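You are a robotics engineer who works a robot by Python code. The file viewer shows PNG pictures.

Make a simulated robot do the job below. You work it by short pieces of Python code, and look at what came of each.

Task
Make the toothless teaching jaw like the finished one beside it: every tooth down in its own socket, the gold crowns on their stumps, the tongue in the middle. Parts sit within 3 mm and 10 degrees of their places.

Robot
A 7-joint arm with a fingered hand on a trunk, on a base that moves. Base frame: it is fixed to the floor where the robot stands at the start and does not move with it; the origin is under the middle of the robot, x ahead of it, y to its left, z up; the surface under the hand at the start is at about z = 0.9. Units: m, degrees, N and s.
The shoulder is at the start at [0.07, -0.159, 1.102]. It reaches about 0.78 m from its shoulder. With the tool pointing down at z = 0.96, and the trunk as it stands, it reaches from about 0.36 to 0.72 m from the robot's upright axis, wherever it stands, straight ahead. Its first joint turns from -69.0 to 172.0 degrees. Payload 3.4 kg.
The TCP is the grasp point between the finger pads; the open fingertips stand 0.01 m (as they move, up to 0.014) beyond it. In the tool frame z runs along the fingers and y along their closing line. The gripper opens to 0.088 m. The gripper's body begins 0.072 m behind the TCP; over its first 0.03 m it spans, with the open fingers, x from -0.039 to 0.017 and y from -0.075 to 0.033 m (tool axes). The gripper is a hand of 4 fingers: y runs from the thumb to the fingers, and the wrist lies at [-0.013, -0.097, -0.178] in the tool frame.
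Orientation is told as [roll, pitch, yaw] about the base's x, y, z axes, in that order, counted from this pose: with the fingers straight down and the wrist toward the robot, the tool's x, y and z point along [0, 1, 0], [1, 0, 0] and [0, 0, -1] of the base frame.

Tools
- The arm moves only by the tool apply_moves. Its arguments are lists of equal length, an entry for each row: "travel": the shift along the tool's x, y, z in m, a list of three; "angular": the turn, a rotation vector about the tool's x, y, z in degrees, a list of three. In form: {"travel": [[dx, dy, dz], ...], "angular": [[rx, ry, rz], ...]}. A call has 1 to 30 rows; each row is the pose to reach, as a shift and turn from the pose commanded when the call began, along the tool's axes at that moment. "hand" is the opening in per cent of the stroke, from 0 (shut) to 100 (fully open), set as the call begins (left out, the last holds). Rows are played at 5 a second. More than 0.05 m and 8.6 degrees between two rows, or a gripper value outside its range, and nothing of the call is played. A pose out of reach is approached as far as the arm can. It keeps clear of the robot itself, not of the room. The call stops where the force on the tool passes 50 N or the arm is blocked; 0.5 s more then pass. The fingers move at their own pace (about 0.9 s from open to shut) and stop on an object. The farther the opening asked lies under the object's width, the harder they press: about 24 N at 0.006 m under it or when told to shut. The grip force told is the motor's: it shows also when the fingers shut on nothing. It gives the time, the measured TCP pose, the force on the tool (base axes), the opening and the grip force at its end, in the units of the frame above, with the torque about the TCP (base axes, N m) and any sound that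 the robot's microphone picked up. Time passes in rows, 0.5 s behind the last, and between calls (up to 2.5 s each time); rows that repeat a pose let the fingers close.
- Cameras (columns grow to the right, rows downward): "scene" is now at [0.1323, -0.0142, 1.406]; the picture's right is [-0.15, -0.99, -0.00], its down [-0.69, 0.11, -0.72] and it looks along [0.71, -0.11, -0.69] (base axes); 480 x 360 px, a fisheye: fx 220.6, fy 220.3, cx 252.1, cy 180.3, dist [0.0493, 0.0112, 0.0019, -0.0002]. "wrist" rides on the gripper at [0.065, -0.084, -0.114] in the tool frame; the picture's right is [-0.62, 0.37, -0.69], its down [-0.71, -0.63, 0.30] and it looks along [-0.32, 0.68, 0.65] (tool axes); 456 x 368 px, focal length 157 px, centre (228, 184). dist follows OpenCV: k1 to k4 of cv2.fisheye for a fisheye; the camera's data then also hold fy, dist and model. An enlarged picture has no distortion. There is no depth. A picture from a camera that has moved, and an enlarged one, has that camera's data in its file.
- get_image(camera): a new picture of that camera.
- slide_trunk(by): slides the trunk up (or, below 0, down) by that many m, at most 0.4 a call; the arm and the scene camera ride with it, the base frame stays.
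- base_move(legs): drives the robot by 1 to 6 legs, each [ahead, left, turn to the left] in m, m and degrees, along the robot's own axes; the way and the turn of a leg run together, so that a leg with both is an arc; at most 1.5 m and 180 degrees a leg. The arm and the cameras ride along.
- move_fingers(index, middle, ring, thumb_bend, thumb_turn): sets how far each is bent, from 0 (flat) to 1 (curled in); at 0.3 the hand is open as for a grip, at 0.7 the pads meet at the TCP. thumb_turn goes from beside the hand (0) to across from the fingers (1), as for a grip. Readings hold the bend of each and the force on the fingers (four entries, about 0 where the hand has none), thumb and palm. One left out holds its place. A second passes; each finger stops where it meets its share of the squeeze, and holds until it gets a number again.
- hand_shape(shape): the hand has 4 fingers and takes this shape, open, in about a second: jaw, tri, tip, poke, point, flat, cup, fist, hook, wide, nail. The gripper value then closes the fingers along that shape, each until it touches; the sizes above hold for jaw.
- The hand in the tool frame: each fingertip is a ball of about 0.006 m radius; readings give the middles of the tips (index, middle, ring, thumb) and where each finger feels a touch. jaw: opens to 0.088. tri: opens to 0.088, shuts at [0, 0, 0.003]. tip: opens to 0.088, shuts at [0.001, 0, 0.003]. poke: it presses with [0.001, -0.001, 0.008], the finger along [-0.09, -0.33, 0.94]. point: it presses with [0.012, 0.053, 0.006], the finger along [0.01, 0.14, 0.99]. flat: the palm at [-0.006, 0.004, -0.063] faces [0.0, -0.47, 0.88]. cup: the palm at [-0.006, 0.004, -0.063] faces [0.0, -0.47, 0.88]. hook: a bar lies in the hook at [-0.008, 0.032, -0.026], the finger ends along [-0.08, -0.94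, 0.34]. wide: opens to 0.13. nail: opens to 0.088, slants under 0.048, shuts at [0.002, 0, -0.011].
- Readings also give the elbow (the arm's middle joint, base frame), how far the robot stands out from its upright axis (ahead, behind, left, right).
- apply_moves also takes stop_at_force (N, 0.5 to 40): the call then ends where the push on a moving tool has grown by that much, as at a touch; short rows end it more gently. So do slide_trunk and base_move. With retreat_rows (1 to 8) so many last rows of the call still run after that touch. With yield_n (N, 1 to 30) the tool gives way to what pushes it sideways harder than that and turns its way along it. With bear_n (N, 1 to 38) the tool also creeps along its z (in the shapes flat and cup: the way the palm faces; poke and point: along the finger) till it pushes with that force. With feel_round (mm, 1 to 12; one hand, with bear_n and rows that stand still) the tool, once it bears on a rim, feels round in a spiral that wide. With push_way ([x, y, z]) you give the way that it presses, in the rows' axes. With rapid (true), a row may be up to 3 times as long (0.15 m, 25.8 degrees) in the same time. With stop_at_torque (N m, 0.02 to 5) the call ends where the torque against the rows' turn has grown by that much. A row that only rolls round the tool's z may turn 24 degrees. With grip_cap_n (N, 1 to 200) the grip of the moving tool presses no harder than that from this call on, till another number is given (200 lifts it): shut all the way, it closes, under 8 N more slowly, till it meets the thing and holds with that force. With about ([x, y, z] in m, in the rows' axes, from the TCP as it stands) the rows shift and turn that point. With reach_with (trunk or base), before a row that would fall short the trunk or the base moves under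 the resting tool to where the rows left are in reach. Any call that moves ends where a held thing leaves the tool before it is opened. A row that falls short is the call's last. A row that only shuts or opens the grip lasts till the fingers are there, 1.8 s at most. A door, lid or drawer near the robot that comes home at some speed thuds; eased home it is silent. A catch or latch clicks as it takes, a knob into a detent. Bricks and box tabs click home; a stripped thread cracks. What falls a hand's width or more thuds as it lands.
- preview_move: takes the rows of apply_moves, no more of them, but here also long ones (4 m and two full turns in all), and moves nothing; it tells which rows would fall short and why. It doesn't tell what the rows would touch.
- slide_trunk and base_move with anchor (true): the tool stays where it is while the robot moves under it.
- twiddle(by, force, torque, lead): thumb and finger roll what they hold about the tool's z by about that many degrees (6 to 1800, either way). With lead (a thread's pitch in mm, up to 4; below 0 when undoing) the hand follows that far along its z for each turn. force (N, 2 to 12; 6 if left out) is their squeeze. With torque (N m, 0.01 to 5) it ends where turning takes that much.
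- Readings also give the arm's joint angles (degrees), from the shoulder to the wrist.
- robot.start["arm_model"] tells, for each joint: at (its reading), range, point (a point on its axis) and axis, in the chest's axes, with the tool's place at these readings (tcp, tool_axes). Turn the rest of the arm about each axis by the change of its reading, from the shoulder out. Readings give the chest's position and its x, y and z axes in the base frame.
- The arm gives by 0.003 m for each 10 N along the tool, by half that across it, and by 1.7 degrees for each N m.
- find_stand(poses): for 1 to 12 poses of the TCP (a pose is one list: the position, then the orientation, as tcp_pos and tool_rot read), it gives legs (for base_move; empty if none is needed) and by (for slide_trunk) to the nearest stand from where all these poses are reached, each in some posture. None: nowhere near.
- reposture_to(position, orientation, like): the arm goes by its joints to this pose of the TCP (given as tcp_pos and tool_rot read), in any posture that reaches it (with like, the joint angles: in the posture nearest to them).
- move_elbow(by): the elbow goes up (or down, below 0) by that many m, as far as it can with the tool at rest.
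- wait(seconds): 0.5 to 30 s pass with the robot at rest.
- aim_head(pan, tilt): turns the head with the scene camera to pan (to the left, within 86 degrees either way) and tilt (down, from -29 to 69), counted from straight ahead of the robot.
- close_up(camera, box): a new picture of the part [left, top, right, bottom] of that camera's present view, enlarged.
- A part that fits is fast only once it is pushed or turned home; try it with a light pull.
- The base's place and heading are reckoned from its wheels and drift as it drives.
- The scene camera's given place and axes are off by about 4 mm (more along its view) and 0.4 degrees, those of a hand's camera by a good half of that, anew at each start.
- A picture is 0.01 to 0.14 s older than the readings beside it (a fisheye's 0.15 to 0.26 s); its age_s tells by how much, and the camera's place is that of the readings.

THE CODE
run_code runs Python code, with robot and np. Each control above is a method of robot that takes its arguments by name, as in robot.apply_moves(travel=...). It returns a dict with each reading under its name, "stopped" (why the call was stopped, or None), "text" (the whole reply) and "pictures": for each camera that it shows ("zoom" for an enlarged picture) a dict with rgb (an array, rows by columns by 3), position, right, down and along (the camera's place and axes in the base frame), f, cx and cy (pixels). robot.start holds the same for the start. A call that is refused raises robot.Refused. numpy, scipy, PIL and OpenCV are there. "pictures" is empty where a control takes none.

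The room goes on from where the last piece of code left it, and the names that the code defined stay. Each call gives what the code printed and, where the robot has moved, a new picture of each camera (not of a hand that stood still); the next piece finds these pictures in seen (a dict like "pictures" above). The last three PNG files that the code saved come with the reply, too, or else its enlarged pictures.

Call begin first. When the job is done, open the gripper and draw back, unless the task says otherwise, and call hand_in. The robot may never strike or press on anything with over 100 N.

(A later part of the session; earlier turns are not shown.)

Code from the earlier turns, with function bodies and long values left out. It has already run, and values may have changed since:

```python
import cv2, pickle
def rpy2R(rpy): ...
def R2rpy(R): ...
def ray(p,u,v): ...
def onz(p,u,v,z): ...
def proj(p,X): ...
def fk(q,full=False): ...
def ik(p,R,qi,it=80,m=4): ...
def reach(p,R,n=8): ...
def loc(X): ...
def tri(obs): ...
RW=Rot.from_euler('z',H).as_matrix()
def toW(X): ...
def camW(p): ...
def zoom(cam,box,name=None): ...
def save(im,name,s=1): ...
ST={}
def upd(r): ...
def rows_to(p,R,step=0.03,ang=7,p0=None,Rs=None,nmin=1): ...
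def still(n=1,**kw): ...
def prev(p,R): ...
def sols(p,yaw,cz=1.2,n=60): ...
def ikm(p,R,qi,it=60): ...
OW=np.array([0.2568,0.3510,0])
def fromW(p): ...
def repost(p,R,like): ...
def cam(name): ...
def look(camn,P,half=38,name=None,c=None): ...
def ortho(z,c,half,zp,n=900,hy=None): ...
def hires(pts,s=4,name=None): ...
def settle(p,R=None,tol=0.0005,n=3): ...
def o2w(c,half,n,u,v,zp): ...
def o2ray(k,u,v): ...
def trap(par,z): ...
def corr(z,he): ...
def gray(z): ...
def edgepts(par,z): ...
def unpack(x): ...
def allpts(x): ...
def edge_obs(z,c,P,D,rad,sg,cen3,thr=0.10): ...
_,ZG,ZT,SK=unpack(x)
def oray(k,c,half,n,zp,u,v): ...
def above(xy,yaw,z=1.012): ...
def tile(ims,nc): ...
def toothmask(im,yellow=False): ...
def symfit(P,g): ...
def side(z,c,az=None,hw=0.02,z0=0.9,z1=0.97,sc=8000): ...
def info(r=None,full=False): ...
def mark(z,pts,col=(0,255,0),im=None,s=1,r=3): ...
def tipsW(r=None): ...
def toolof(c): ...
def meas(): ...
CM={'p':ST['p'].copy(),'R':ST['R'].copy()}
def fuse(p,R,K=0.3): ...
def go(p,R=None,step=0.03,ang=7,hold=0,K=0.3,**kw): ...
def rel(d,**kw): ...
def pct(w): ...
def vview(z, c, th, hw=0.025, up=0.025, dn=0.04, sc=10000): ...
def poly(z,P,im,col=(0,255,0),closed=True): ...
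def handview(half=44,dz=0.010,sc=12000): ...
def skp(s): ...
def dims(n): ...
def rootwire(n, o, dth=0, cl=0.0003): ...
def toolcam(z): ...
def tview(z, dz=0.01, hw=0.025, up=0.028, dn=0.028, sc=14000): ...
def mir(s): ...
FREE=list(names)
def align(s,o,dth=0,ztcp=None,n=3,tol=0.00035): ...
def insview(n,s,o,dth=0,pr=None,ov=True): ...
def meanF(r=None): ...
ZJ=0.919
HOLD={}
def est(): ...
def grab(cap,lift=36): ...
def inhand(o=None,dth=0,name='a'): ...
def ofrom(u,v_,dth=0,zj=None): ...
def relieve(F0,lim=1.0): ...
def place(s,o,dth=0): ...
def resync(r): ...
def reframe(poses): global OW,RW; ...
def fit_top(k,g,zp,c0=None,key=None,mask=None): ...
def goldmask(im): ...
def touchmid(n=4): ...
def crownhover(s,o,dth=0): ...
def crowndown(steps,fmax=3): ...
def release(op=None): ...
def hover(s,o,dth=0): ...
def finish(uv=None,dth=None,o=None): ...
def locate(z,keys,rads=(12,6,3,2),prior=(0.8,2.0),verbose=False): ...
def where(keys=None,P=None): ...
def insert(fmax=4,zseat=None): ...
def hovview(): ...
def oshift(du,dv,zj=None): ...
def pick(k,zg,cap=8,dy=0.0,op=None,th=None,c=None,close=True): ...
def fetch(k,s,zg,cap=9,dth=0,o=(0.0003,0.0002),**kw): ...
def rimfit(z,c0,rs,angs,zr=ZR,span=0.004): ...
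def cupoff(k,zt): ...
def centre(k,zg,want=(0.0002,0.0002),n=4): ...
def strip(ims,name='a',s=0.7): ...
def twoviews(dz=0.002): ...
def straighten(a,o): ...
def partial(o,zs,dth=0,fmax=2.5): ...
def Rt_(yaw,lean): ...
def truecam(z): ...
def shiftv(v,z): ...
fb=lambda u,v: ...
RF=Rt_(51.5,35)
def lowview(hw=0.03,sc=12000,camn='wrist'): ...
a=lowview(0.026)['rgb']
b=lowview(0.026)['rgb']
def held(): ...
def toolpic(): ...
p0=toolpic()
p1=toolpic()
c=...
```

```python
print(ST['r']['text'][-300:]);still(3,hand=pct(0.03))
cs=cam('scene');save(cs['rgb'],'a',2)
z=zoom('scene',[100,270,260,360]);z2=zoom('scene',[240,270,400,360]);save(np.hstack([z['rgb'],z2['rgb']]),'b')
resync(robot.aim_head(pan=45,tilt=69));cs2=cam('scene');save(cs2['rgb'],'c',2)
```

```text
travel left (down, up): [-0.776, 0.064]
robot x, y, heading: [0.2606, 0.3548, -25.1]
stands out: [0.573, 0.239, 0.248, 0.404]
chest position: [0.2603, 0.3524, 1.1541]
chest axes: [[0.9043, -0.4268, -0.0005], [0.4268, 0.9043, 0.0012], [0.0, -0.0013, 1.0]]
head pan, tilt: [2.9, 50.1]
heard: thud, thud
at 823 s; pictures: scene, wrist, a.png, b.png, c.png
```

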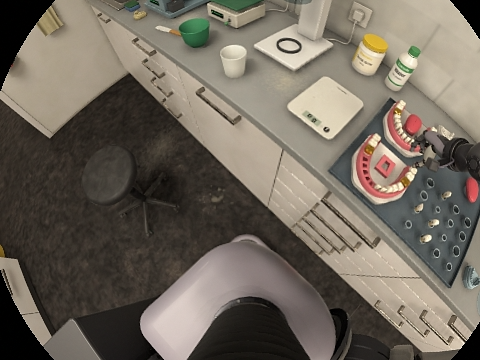

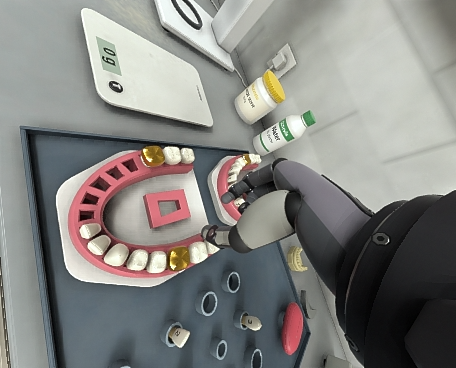

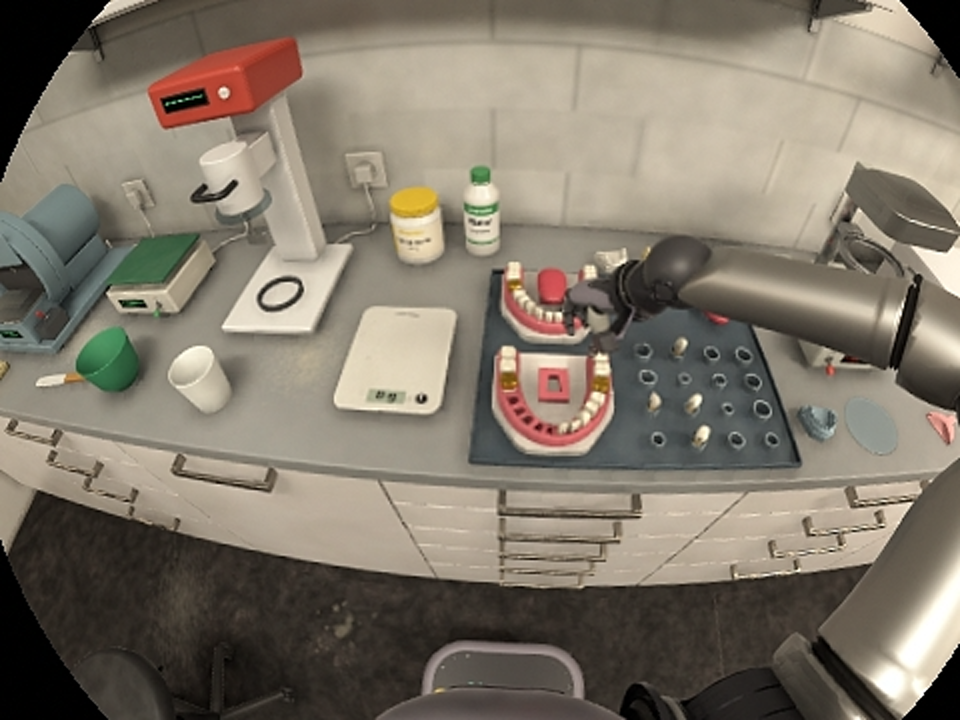

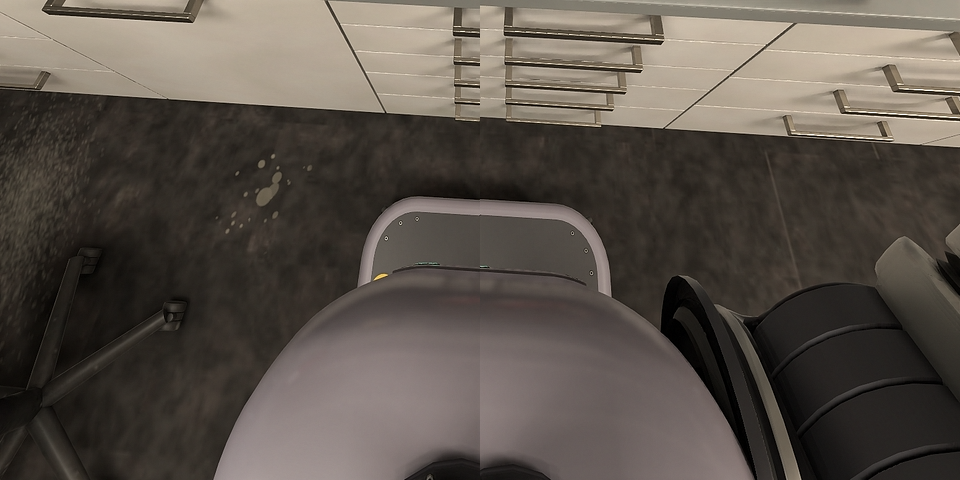

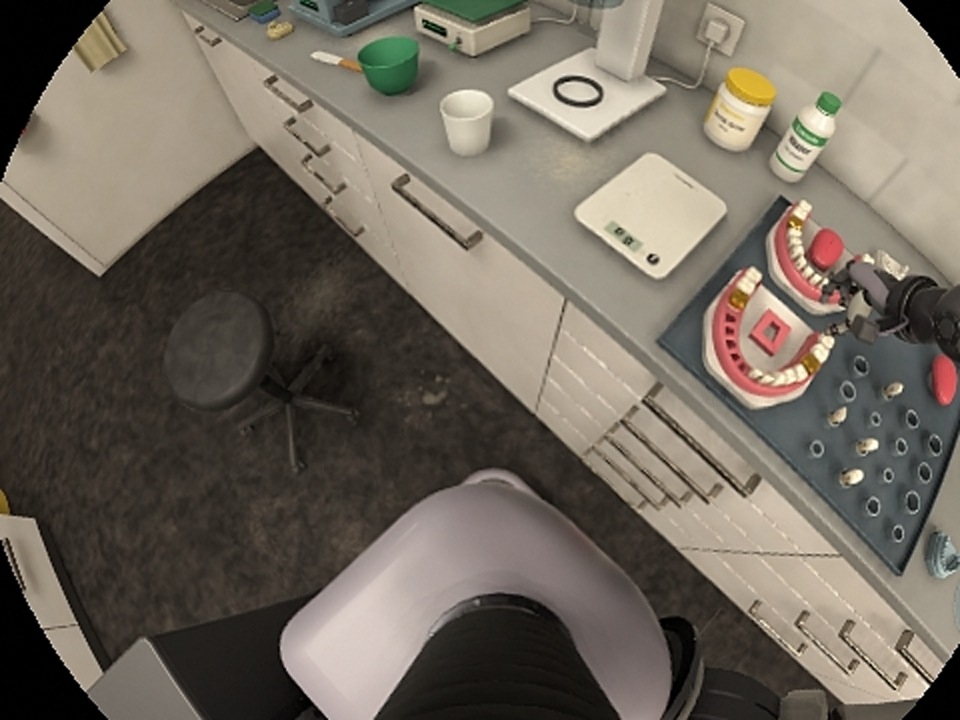

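```python
go([0.50,-0.2,1.12],30,hold=1)
resync(robot.aim_head(pan=-80,tilt=69));cs3=cam('scene');save(cs3['rgb'],'a',2)
resync(robot.aim_head(pan=-5,tilt=50));cs=cam('scene');z=look('scene',[0.6,-0.1,0.91],95,c=cs);save(z['rgb'],'b',2)
```

```text
at 829 s; pictures: scene, wrist, a.png, b.png
```

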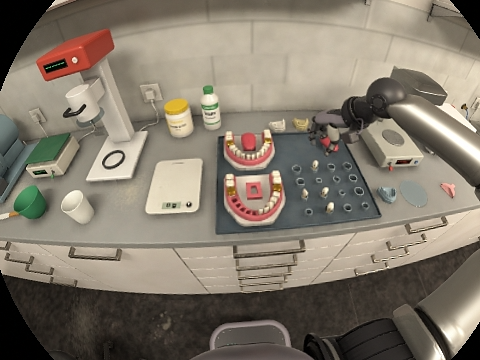

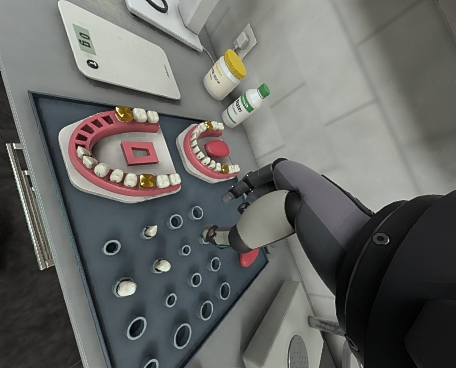

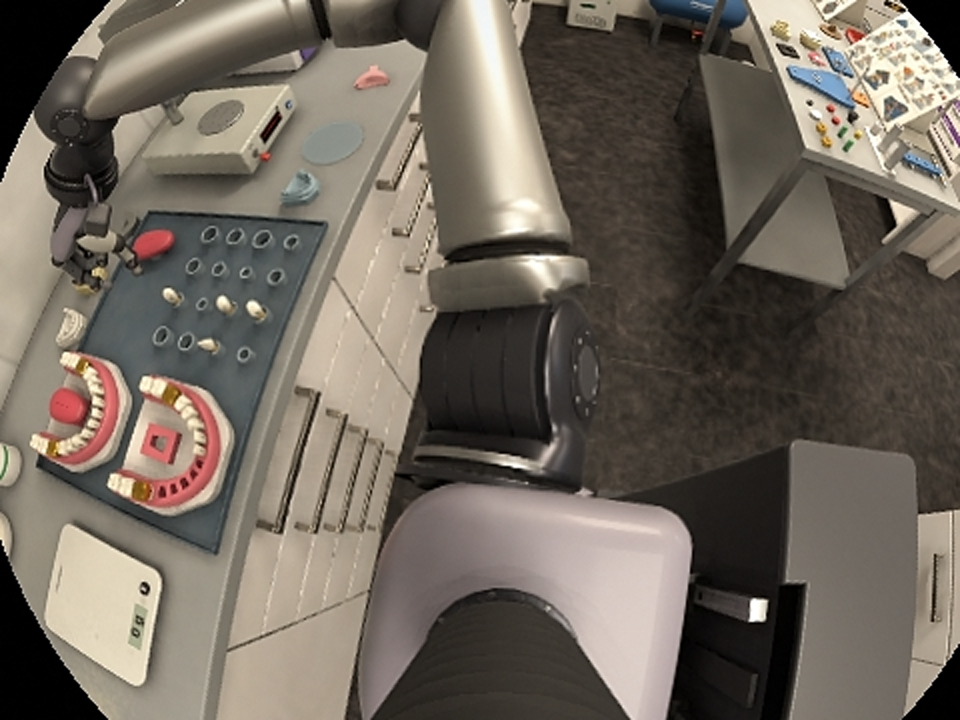

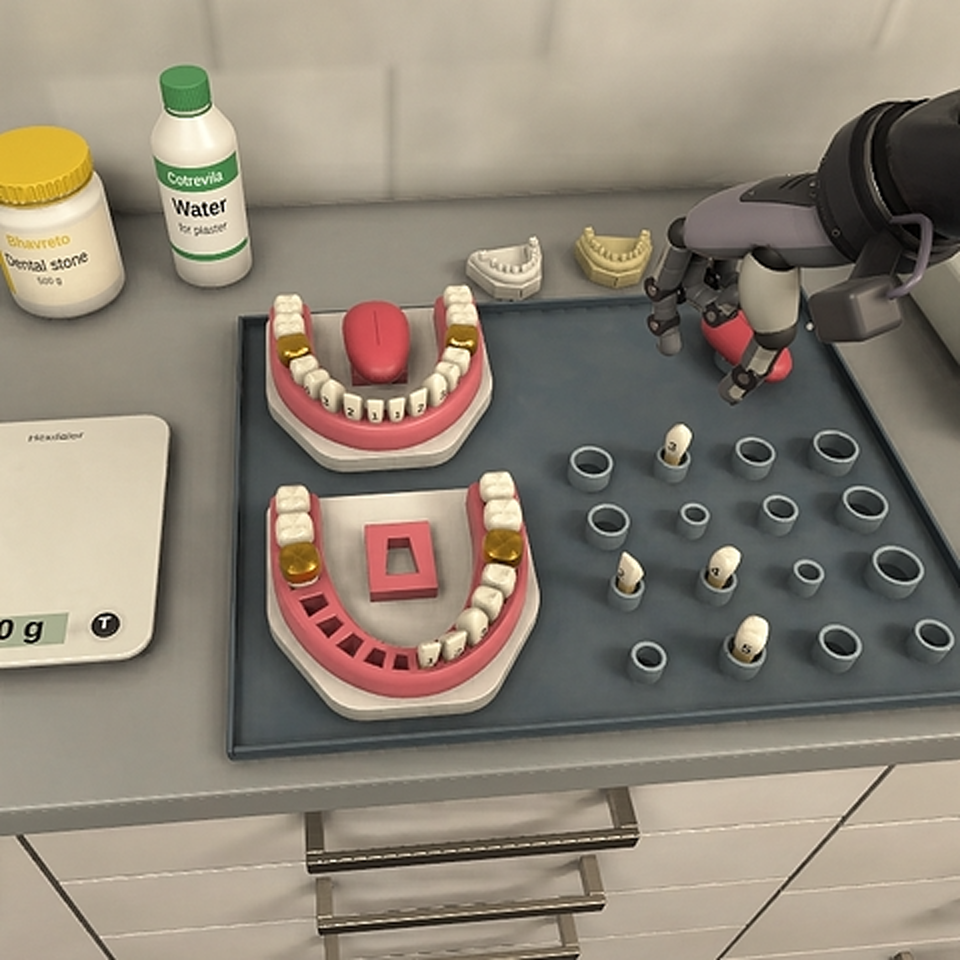

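```python
go([0.38,-0.2,1.08],80);go([0.33,-0.15,1.08],125,hold=1);info(full=True)
z=hires([[x_,y_,0] for x_ in(-0.3,0.45) for y_ in(-0.6,0.5)],3,'srch1');save(z['rgb'],'a');print(z['rgb'].shape)
```

```text
p [ 330.1 -147.4 1078.6] rpy [ -0.4   0.1 124.7] F [-0.1  0.9  0.3] w 0.0294 gf 0.0 stop None
   q [143.5, 66.1, 49.3, 117.5, -32.1, -84.2, -82.8] tips [0.0002, 0.0206, 0.0028] [-0.0003, -0.0225, 0.0029] ff [0.0, 0.0, 0.0, 0.0, 0.0, 0.1] trunk 0.064
(736, 912, 3)
at 833 s; pictures: scene, wrist, a.png
```

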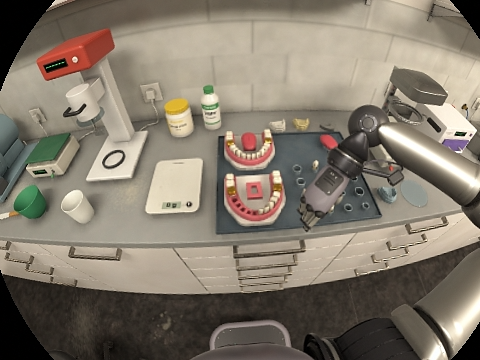

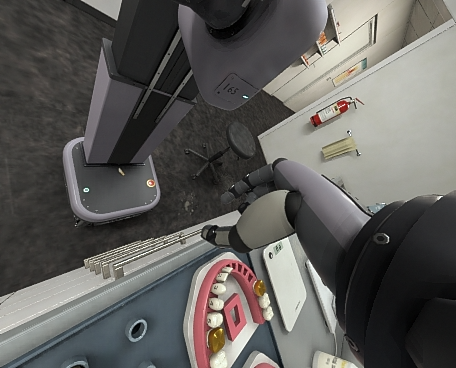

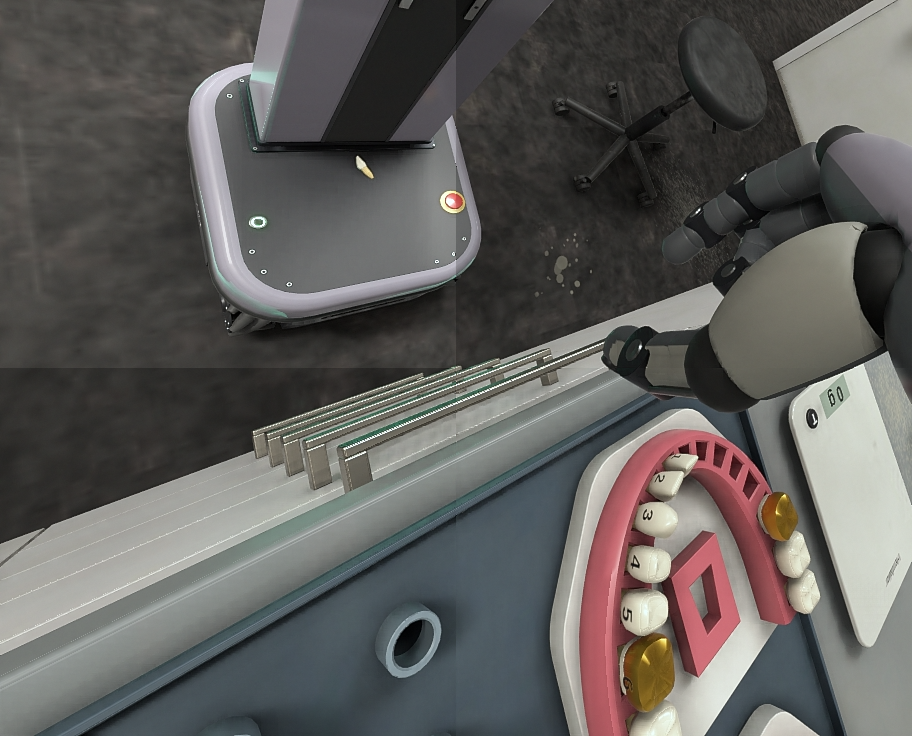

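```python
zb=look('wrist',onz(z,365,167,0.22),38,'onbase1');zb['base']=toW(ST['r']['chest position']);print(onz(z,365,167,0.22)-zb['base']*[1,1,0]);save(zb['rgb'],'b')
go([0.42,-0.15,1.07],70)
OW=OW-RW@np.array([0.0016,0.0066,0]);resync(ST['r'])
reframe([([0.55,-0.07,1.03],45),([0.53,-0.08,1.03],10),([0.53,-0.05,1.03],75),([0.53,-0.08,1.03],30)])
pick('B1',0.9335,close=False);centre('B1',0.9320,want=(0.0004,-0.0004))
still(10,hand=0,grip_cap_n=4);info(full=True);HOLD['mid']=insview(0,0,0,ov=False)
rel([0,0,9],step=0.003,hold=2);im3=insview(0,0,0,ov=False);upd(robot.wait(seconds=8));info(full=True)
strip([HOLD['pre'],HOLD['mid'],im3,insview(0,0,0,ov=False)])
```

```text
[-0.0265  0.0227  0.22  ]
(164, 0.03) [-1.  -0.5 -0.4] 0.35
(164, 0.17) [-0.7 -0.9  0.4] 0.22
(157, 0.03) [-0.6 -0.9  0.2] 0.27
(168, 0.23) [ 0.4 -1.   0.6] 0.31
shift [-0.5 -0.8  0. ] 0.29
pick err [ 0.2 -2.1  0.5]
pick err [ 0.7 -0.  -0.4]
  cup at [-0.16  0.2 ] score 15.3 dz -1.9
  cup at [-0.2 -1.2] score 14.6 dz -0.3
  cup at [ 0.58 -0.08] score 16.7 dz 0.2
p [ 502.4 -198.1  931.9] rpy [  0.2   0.1 -70.5] F [-0.6 -0.6  0.1] w 0.0074 gf 3.8 stop None
    ['mean force: [0.15, -0.29, 0.28]', 'touch: [[0.0013, 0.008, 0.0029], -, -, [0.0017, -0.0047, 0.0005]]']
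   q [138.6, -13.1, -1.7, 106.3, -49.2, -34.1, 121.1] tips [0.001, 0.0086, 0.0024] [-0.0002, -0.0088, 0.0021] ff [4.0, 0.0, 0.1, 0.0, 3.1, 0.0] trunk 0.064
p [ 502.3 -197.1  941.7] rpy [  0.2   0.1 -70.5] F [0.3 0.4 0.3] w 0.0075 gf 3.8 stop None
    ['mean force: [-0.12, -0.1, -0.14]', 'touch: [[0.0006, 0.0089, 0.0022], -, -, [0.001, -0.0038, 0.0016]]']
   q [140.1, -12.5, -1.4, 106.7, -48.8, -34.9, 119.8] tips [0.0011, 0.008, 0.0021] [-0.0002, -0.0088, 0.0021] ff [3.5, 0.0, 0.0, 0.0, 3.2, 0.0] trunk 0.064
at 868 s; pictures: scene, wrist, b.png, a.png
```

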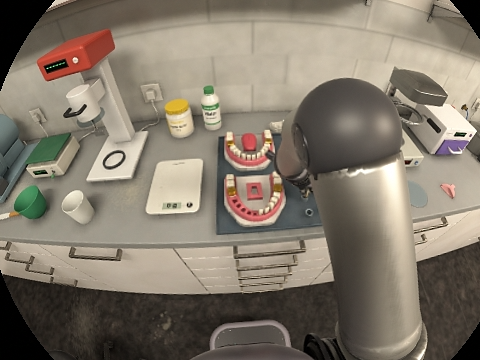

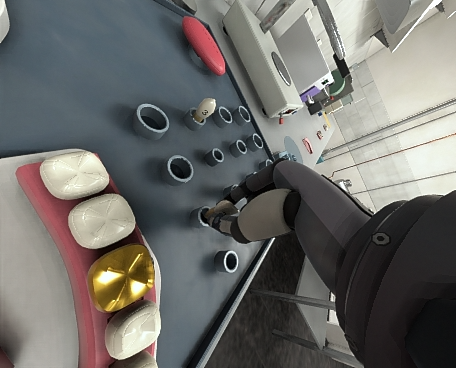

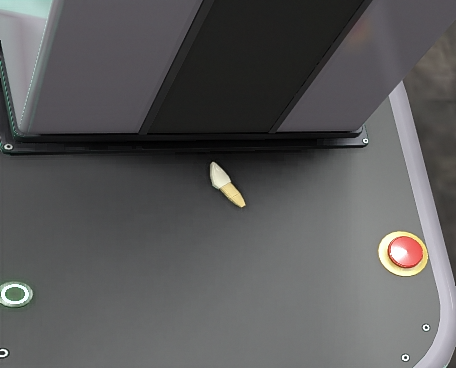

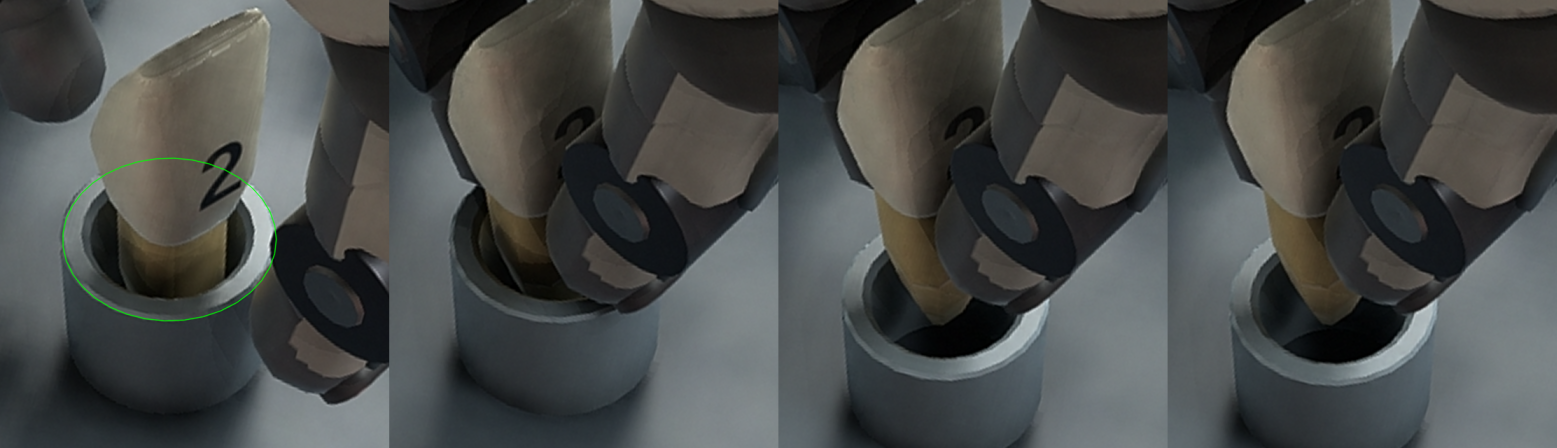

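```python
rel([0,0,45],step=0.006);go([0.5,-0.15,1.03],-45,step=0.02,ang=4);print(touchmid(3))
hover('L2',[0.0005,0.0023,0.0117],0);save(HOLD['ims'][0],'a');info(full=True)
```

```text
[[ 0.0013  0.0079  0.0021]
 [ 0.0011 -0.0044  0.0011]]
  align (166, 0.19) err [-2.07  1.48 -1.77] yaw 0.2 z 1013.8 rp [0.2 0.4]
  align (166, 0.17) err [0.02 0.11 0.73] yaw -0.3 z 1011.3 rp [0.2 0.3]
  align (140, 0.23) err [ 0.25 -0.25  0.2 ] yaw -0.4 z 975.4 rp [0.3 0.4]
model corners [[267.0, 451.0], [385.0, 380.0], [278.0, 310.0], [204.0, 352.0]] tip [277. 492.]
p [445.4 -20.7 975. ] rpy [  0.    0.  -27.2] F [0.3 0.  0.3] w 0.0074 gf 4.6 stop None
    ['mean force: [0.28, -0.16, -0.16]', 'touch: [[0.0005, 0.0083, 0.0024], -, -, [0.001, -0.0027, 0.0015]]']
   q [154.2, -9.5, 29.2, 122.5, -79.5, -35.6, 126.7] tips [0.0007, 0.0089, 0.0026] [-0.0001, -0.0076, 0.0018] ff [2.8, 0.0, 0.0, 0.0, 2.9, 0.1] trunk 0.064
at 880 s; pictures: scene, wrist, a.png
```

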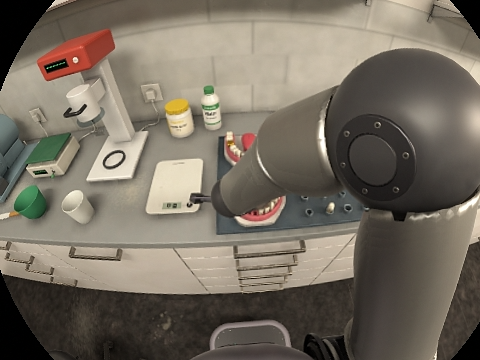

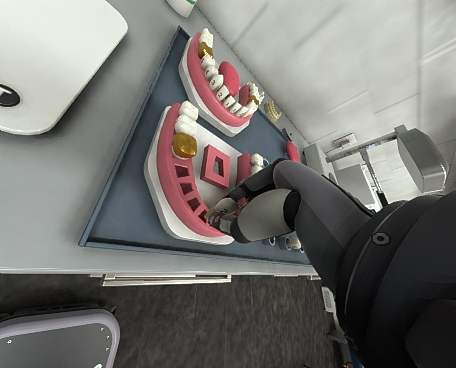

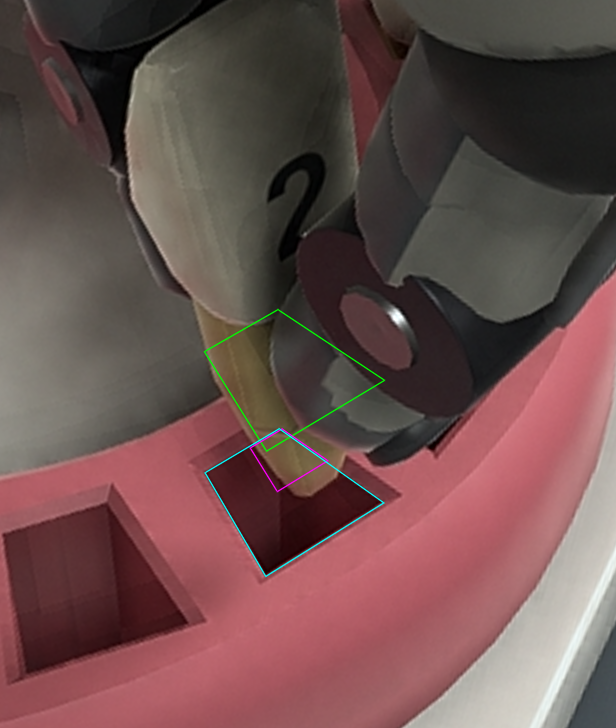

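```python
o=oshift(5,-4,0.0105);print(o);straighten((-0.03,-0.15),o);partial(o,[0.966,0.962,0.959,0.957])
```

```text
[0.0006 0.0016 0.0105]
  align (146, 0.22) err [ 0.29  0.17 -2.76] yaw -0.1 z 975.2 rp [ 2.1 -8. ]
  align (135, 0.19) err [-0.03 -0.85  0.03] yaw -0.1 z 972.4 rp [ 2.2 -8.1]
  align (134, 0.21) err [ 0.25 -0.17  0.49] yaw 0.4 z 971.9 rp [ 2.1 -8. ]
  z 966.5 xy [-0.3 -0.6] F [ 0.4 -0.  -0.1] (126, 0.2) 
  z 962.4 xy [-0.3  0.1] F [ 0.2  0.1 -0.1] (124, 0.22) 
  z 958.8 xy [-0.4 -0.1] F [ 0.8 -0.6  0.9] (122, 0.2) 
  z 957.5 xy [-0.5  0.1] F [ 1.6 -1.5  1.6] (118, 0.23) 
   eased [ 0.5 -0.5] F [ 1.2 -0.8  1.3]
at 890 s; pictures: scene, wrist, a.png
```

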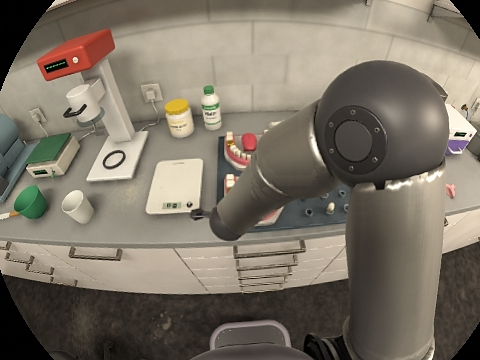

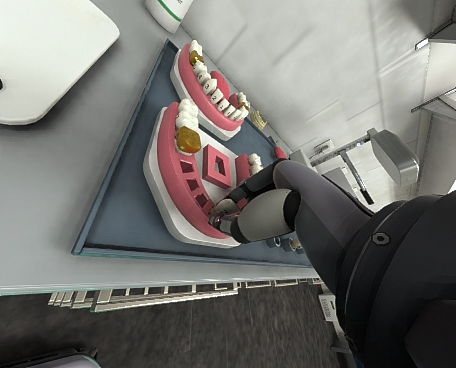

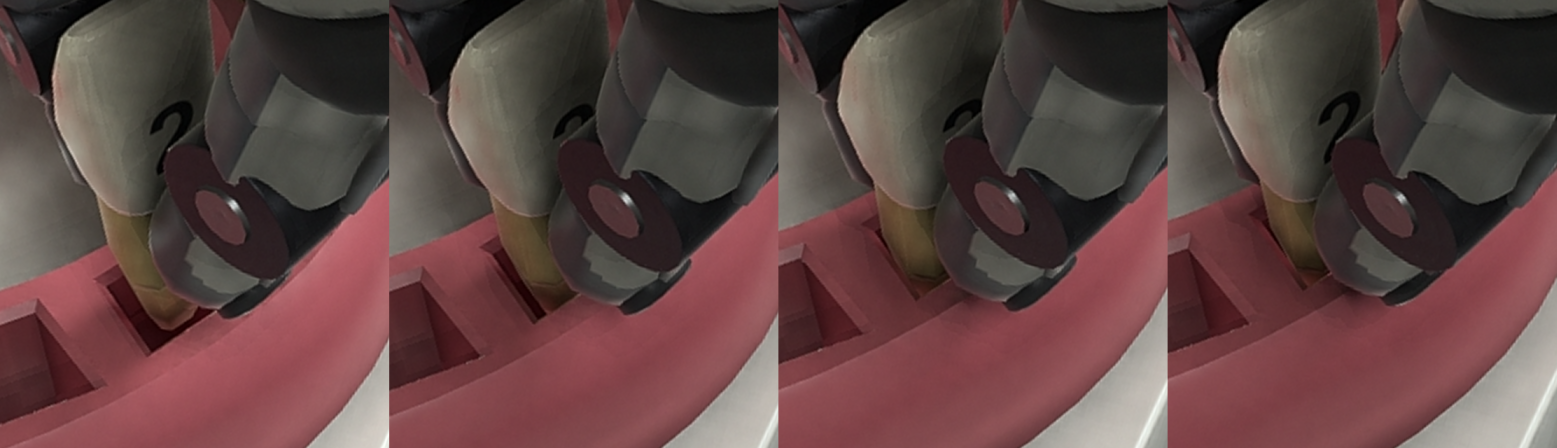

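```python
still(5,hand=pct(0.027));info();im1=insview(0,0,0,ov=False)
rel([0,0,45],step=0.007,hold=1,stop_at_force=4);FREE.remove('L2');save(im1[:560:,60:560],'done')
def fetch(k,s,zg,cap=6,want=(0.0004,0.0003)):
    if not pick(k,zg,close=False): return False
    centre(k,zg,want=want);still(9,hand=0,grip_cap_n=cap);info(full=True);HOLD['mid']=insview(0,0,0,ov=False)
    rel([0,0,9],step=0.003,hold=2);im3=insview(0,0,0,ov=False);upd(robot.wait(seconds=5));info(full=True)
    strip([HOLD['pre'],HOLD['mid'],im3,insview(0,0,0,ov=False)],s=0.6)
go([0.5,-0.1,1.03],-25);fetch('D2','L3',0.9368)
```

```text
p [444.4 -22.4 955.4] rpy [  1.8  -8.4 -27.9] F [ 0.6  0.5 -0.4] w 0.0263 gf 0.0 stop None
    ['mean force: [0.15, 0.0, 0.12]']
  off by [-0.2 -1.  -4.1]
p [ 615.2 -260.2 1015.9] rpy [  0.    0.  -43.9] F [ 0.4 -0.3  0.1] w 0.0315 gf 0.1 stop None
pick err [-0.2 -1.1 -0.6]
pick err [-0.  -0.5 -0.3]
  cup at [ 0.73 -0.64] score 20.9 dz -0.3
  cup at [0.33 1.  ] score 20.4 dz -0.3
  cup at [-0.28  0.91] score 20.0 dz -0.1
  cup at [ 1.28 -0.45] score 20.8 dz 0.1
p [ 614.4 -259.4  937.4] rpy [  0.1   0.1 -43.9] F [0.1 0.7 0.2] w 0.0113 gf 5.9 stop None
    ['mean force: [-0.01, 0.06, 0.25]', 'touch: [[0.0018, 0.007, 0.0033], -, -, [0.0015, -0.0109, 0.0009]]']
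   q [126.8, 19.9, 13.1, 82.9, -82.9, -39.4, 96.3] tips [0.0009, 0.01, 0.0016] [0.0007, -0.0152, 0.0027] ff [6.5, 0.1, 0.0, 0.0, 6.0, 0.0] trunk 0.064
p [ 614.3 -260.   946.6] rpy [  0.1   0.1 -43.9] F [-0.2  0.5  0.1] w 0.0128 gf 6.1 stop None
    ['mean force: [0.02, -0.02, -0.01]', 'touch: [[0.0009, 0.0072, 0.0028], -, -, [0.0013, -0.0116, 0.0013]]']
   q [127.9, 20.1, 13.3, 83.1, -82.0, -40.1, 95.1] tips [0.0009, 0.01, 0.0016] [-0.0001, -0.0153, 0.0025] ff [6.0, 0.0, 0.0, 0.1, 5.7, 0.1] trunk 0.064
at 917 s; pictures: scene, wrist, done.png, a.png
```

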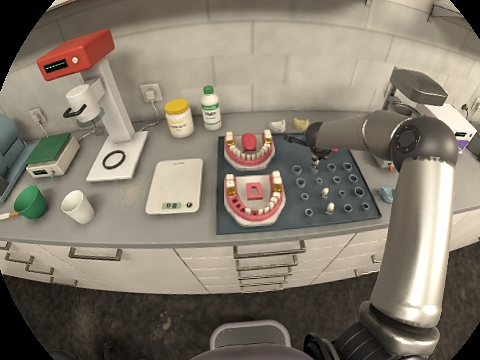

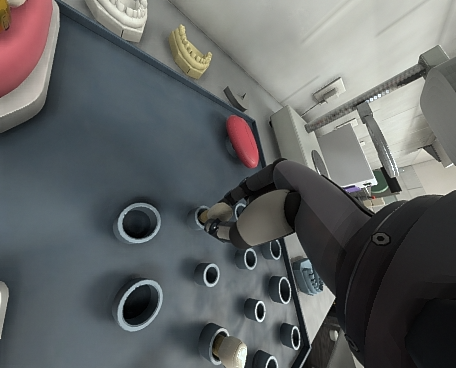

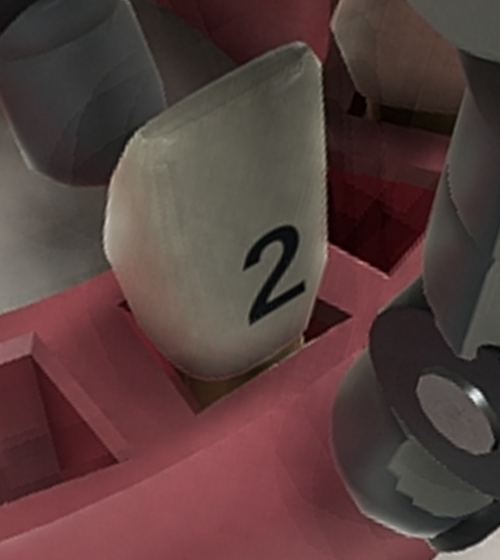

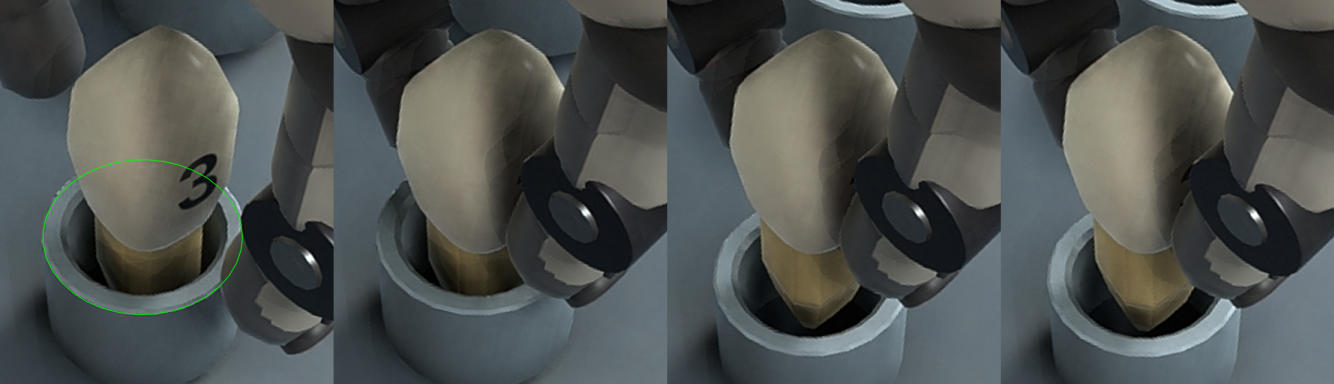

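```python
rel([0,0,50],step=0.008);hover('L3',[0.0007,-0.0012,HOLD['zg']-ZJ-0.0005],0);save(HOLD['ims'][0],'a');info()
```

```text
align (124, 0.18) err [-1.39  2.32  0.04] yaw -0.1 z 1012.0 rp [0.2 0.5]
  align (125, 0.22) err [-0.16 -0.33 -0.33] yaw -0.1 z 1012.3 rp [0.3 0.5]
  align (111, 0.22) err [ 0.24 -0.76 -0.97] yaw -0.1 z 982.0 rp [0.3 0.7]
  align (112, 0.25) err [-0.28  0.32 -0.12] yaw 0.3 z 981.2 rp [0.2 0.6]
model corners [[295.0, 545.0], [428.0, 462.0], [302.0, 375.0], [218.0, 424.0]] tip [304. 572.]
p [459.6  -8.9 980.2] rpy [  0.1   0.2 -44.3] F [-0.4 -0.4  0.2] w 0.0103 gf 5.5 stop None
    ['touch: [[0.0018, 0.0069, 0.003], -, -, [0.0011, -0.0096, 0.001]]']
at 927 s; pictures: scene, wrist, a.png
```

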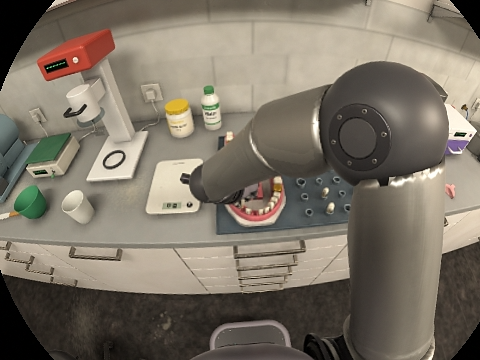

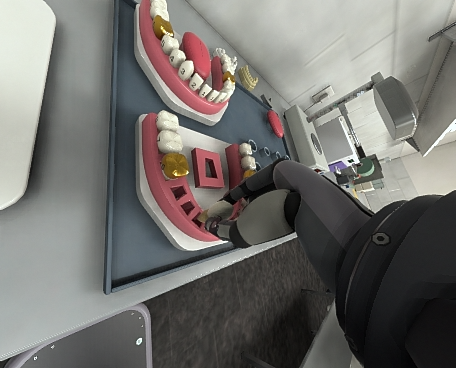

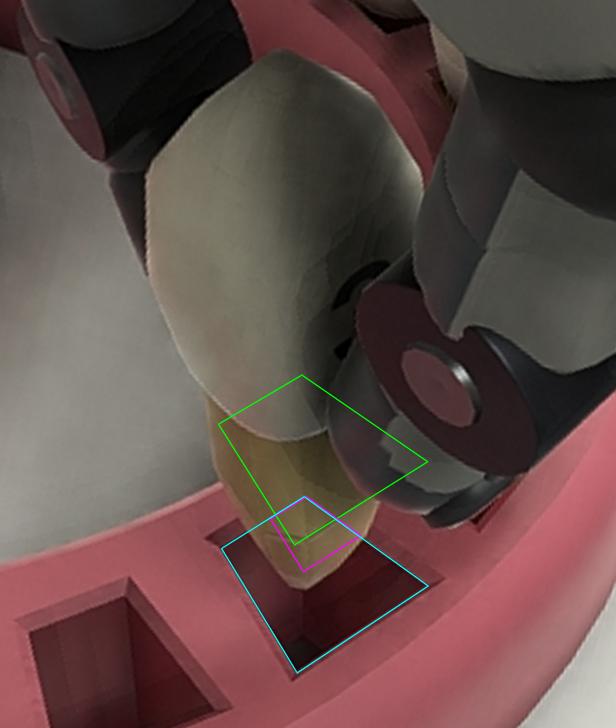

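```python
if finish(o=oshift(-11,16,0.018)):
    go([0.5,-0.1,1.03],-40);fetch('B2','L4',0.9395,cap=7)
```

```text
o [ 1.9 -1.4 18. ]
  align (112, 0.25) err [-0.97 -0.63 -0.27] yaw 0.3 z 981.2 rp [0.2 0.6]
  align (111, 0.24) err [-0.43 -0.13  0.58] yaw 0.0 z 980.3 rp [0.2 0.6]
  ins z-seat 13.3 F [0.  0.  0.4] w 0.0103 (100, 0.26) 
  ins z-seat 7.9 F [ 1.  -1.6  1.4] w 0.0103 (96, 0.35) 
   eased [ 0.3 -0.5] F [ 0.5 -1.4  1.1]
  ins z-seat 2.7 F [-0.2 -1.5  0.8] w 0.0103 (91, 0.33) 
   eased [-0.1 -0.5] F [ 0.7 -1.6 -0.4]
  ins z-seat 0.1 F [ 0.8 -1.9  0.7] w 0.0115 (90, 0.41) 
  ins z-seat -1.1 F [ 1.  -2.1  1.2] w 0.0115 (93, 0.28) 
  ins z-seat -1.1 F [-0.3 -2.3  3.6] w 0.0111 (91, 0.38) 
p [458.8 -11.2 955. ] rpy [  0.1   0.3 -43.9] F [-0.6  0.1  0.3] w 0.025 gf 0.1 stop None
    ['mean force: [-0.09, -0.4, 0.47]']
pick err [-0.4 -0.2 -0.7]
  cup at [-0.13 -0.16] score 17.6 dz -0.7
  cup at [-0.13 -0.15] score 17.4 dz -0.7
  cup at [-0.13 -0.16] score 17.4 dz -0.7
  cup at [0.95 0.6 ] score 17.5 dz 0.2
p [ 501.6 -258.   939.7] rpy [ -0.1  -0.2 -56.1] F [ 0.7 -0.6  0.7] w 0.0119 gf 7.1 stop None
    ['mean force: [0.0, 0.0, -0.03]', 'touch: [[-0.0001, 0.0067, 0.0036], -, -, [0.0008, -0.0107, 0.0016]]']
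   q [142.3, 16.1, 4.3, 112.3, -91.7, -41.1, 126.6] tips [0.0004, 0.0104, 0.0041] [0.0002, -0.016, 0.0017] ff [6.8, 0.1, 0.0, 0.1, 6.6, 0.0] trunk 0.064
p [ 502.4 -257.5  948.1] rpy [ -0.1  -0.2 -56.1] F [0.  0.1 0.1] w 0.0112 gf 7.1 stop None
    ['mean force: [-0.06, -0.05, -0.05]', 'touch: [[0.0009, 0.0062, 0.004], -, -, [0.0006, -0.0116, 0.0032]]']
   q [143.7, 16.2, 4.5, 112.4, -90.0, -41.6, 124.6] tips [0.0011, 0.0098, 0.0046] [-0.0004, -0.0158, 0.0031] ff [6.6, 0.0, 0.1, 0.0, 6.7, 0.0] trunk 0.064
at 966 s; pictures: scene, wrist, done.png, a.png
```

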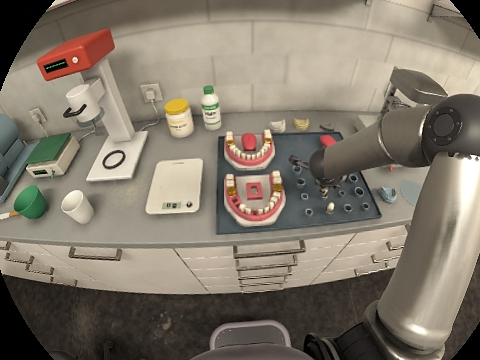

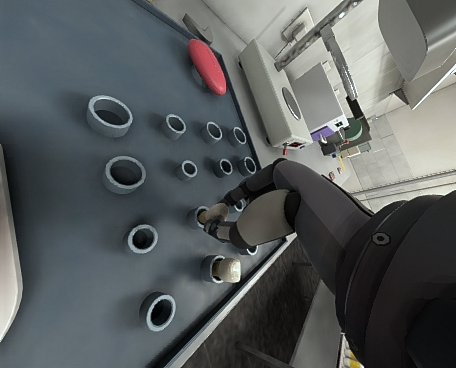

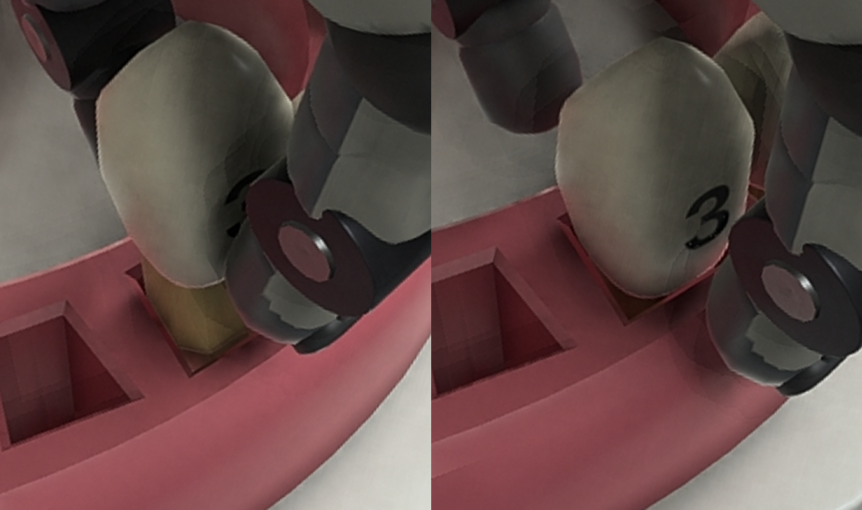

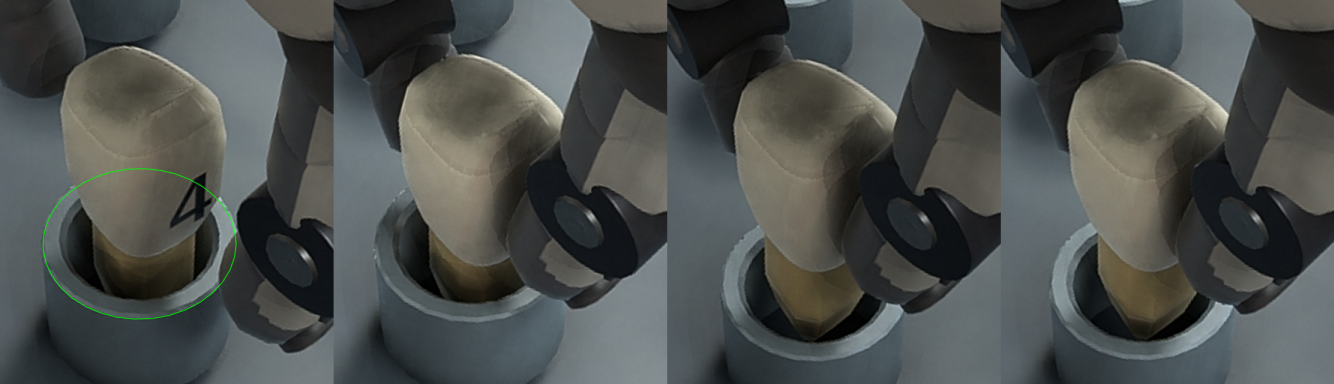

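```python
rel([0,0,50],step=0.008);hover('L4',[0.001,-0.0016,HOLD['zg']-ZJ-0.0005],0);save(HOLD['ims'][0],'a');info()
```

```text
align (96, 0.24) err [-1.35  3.04 -0.8 ] yaw 0.1 z 1012.8 rp [0.1 0.2]
  align (94, 0.27) err [-0.81 -0.12  0.65] yaw 0.1 z 1011.4 rp [0.2 0.3]
  align (88, 0.28) err [-0.33  0.26  0.23] yaw 0.1 z 983.4 rp [0.1 0.3]
model corners [[295.0, 567.0], [421.0, 488.0], [303.0, 405.0], [223.0, 453.0]] tip [304. 595.]
p [473.8   3.2 982. ] rpy [ -0.2  -0.2 -56.9] F [ 0.8 -0.1 -0.4] w 0.0112 gf 6.9 stop None
    ['mean force: [0.16, -0.08, 0.14]', 'touch: [[0.001, 0.0064, 0.0041], -, -, [0.0012, -0.0109, 0.0037]]']
at 977 s; pictures: scene, wrist, a.png
```

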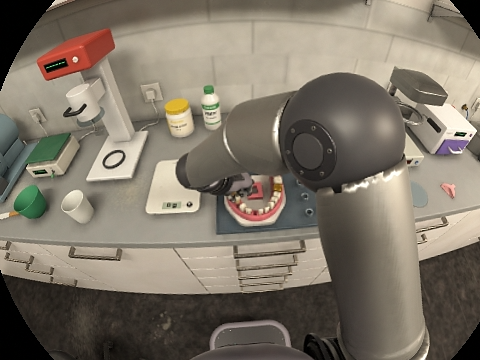

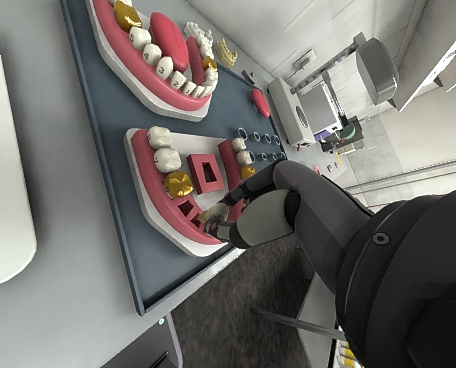

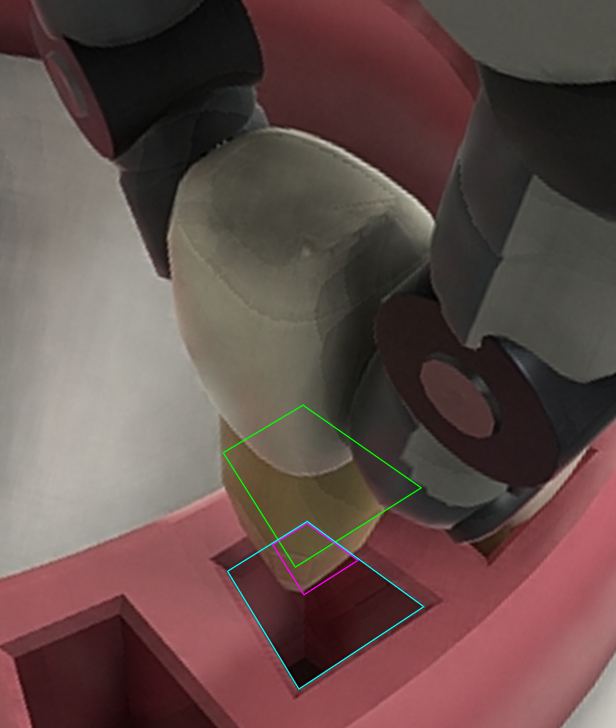

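```python
if finish(o=oshift(-10,1,0.0193)):
    go([0.5,-0.1,1.03],-40);fetch('A2','L5',0.9395,cap=7)
```

```text
o [ 1.9 -1.5 19.3]
  align (90, 0.28) err [-1.11 -0.14 -1.25] yaw 0.1 z 983.4 rp [0.  0.3]
  align (91, 0.34) err [ 0.44 -0.29 -0.7 ] yaw 0.1 z 982.9 rp [0.3 0.4]
  align (90, 0.28) err [0.1  0.06 0.29] yaw -0.4 z 981.9 rp [0.2 0.3]
  ins z-seat 12.8 F [ 0.1 -0.1 -0.1] w 0.0114 (77, 0.29) 
  ins z-seat 7.4 F [-0.2 -0.1  0.2] w 0.0115 (70, 0.31) 
  ins z-seat 2.1 F [-0.3 -1.   0.4] w 0.0116 (69, 0.29) 
  ins z-seat -0.4 F [-1.6 -1.9  2.5] w 0.0112 (70, 0.31) 
p [473.5   2.9 957. ] rpy [ -0.1  -0.2 -56.4] F [0.1 0.8 0.4] w 0.0298 gf 0.1 stop None
    ['mean force: [-0.66, -0.05, 0.31]']
pick err [-1.2 -0.5  0.6]
pick err [-0.  -0.3  0.8]
  cup at [-0.15  0.27] score 18.7 dz 0.8
  cup at [0.34 1.14] score 19.5 dz -0.7
  cup at [ 0.41 -0.14] score 20.6 dz 1.0
  cup at [0.23 1.  ] score 21.1 dz -0.8
p [ 447.2 -257.1  940.4] rpy [ -0.2  -0.1 -34.1] F [0.1 0.6 0. ] w 0.0193 gf 7.5 stop None
    ['mean force: [-0.11, 0.04, 0.11]', 'touch: [[0.0005, 0.0102, 0.0025], -, -, [0.0013, -0.0108, 0.0022]]']
   q [153.6, 34.9, 1.2, 129.9, -121.0, -42.4, 121.9] tips [0.0, 0.0141, 0.0032] [0.0004, -0.0151, 0.0019] ff [6.1, 0.1, 0.1, 0.0, 6.0, 0.0] trunk 0.064
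p [ 448.1 -257.8  949.3] rpy [ -0.1  -0.1 -34.1] F [ 0.1  0.2 -0.5] w 0.0167 gf 6.6 stop None
    ['mean force: [0.03, 0.01, -0.11]', 'touch: [[0.0011, 0.0101, 0.003], -, -, [0.001, -0.0103, 0.0029]]']
   q [155.4, 34.2, 0.8, 130.1, -118.7, -41.8, 120.1] tips [0.0, 0.0141, 0.0032] [0.001, -0.015, 0.0032] ff [6.2, 0.1, 0.0, 0.1, 6.2, 0.0] trunk 0.064
at 1010 s; pictures: scene, wrist, done.png, a.png
```

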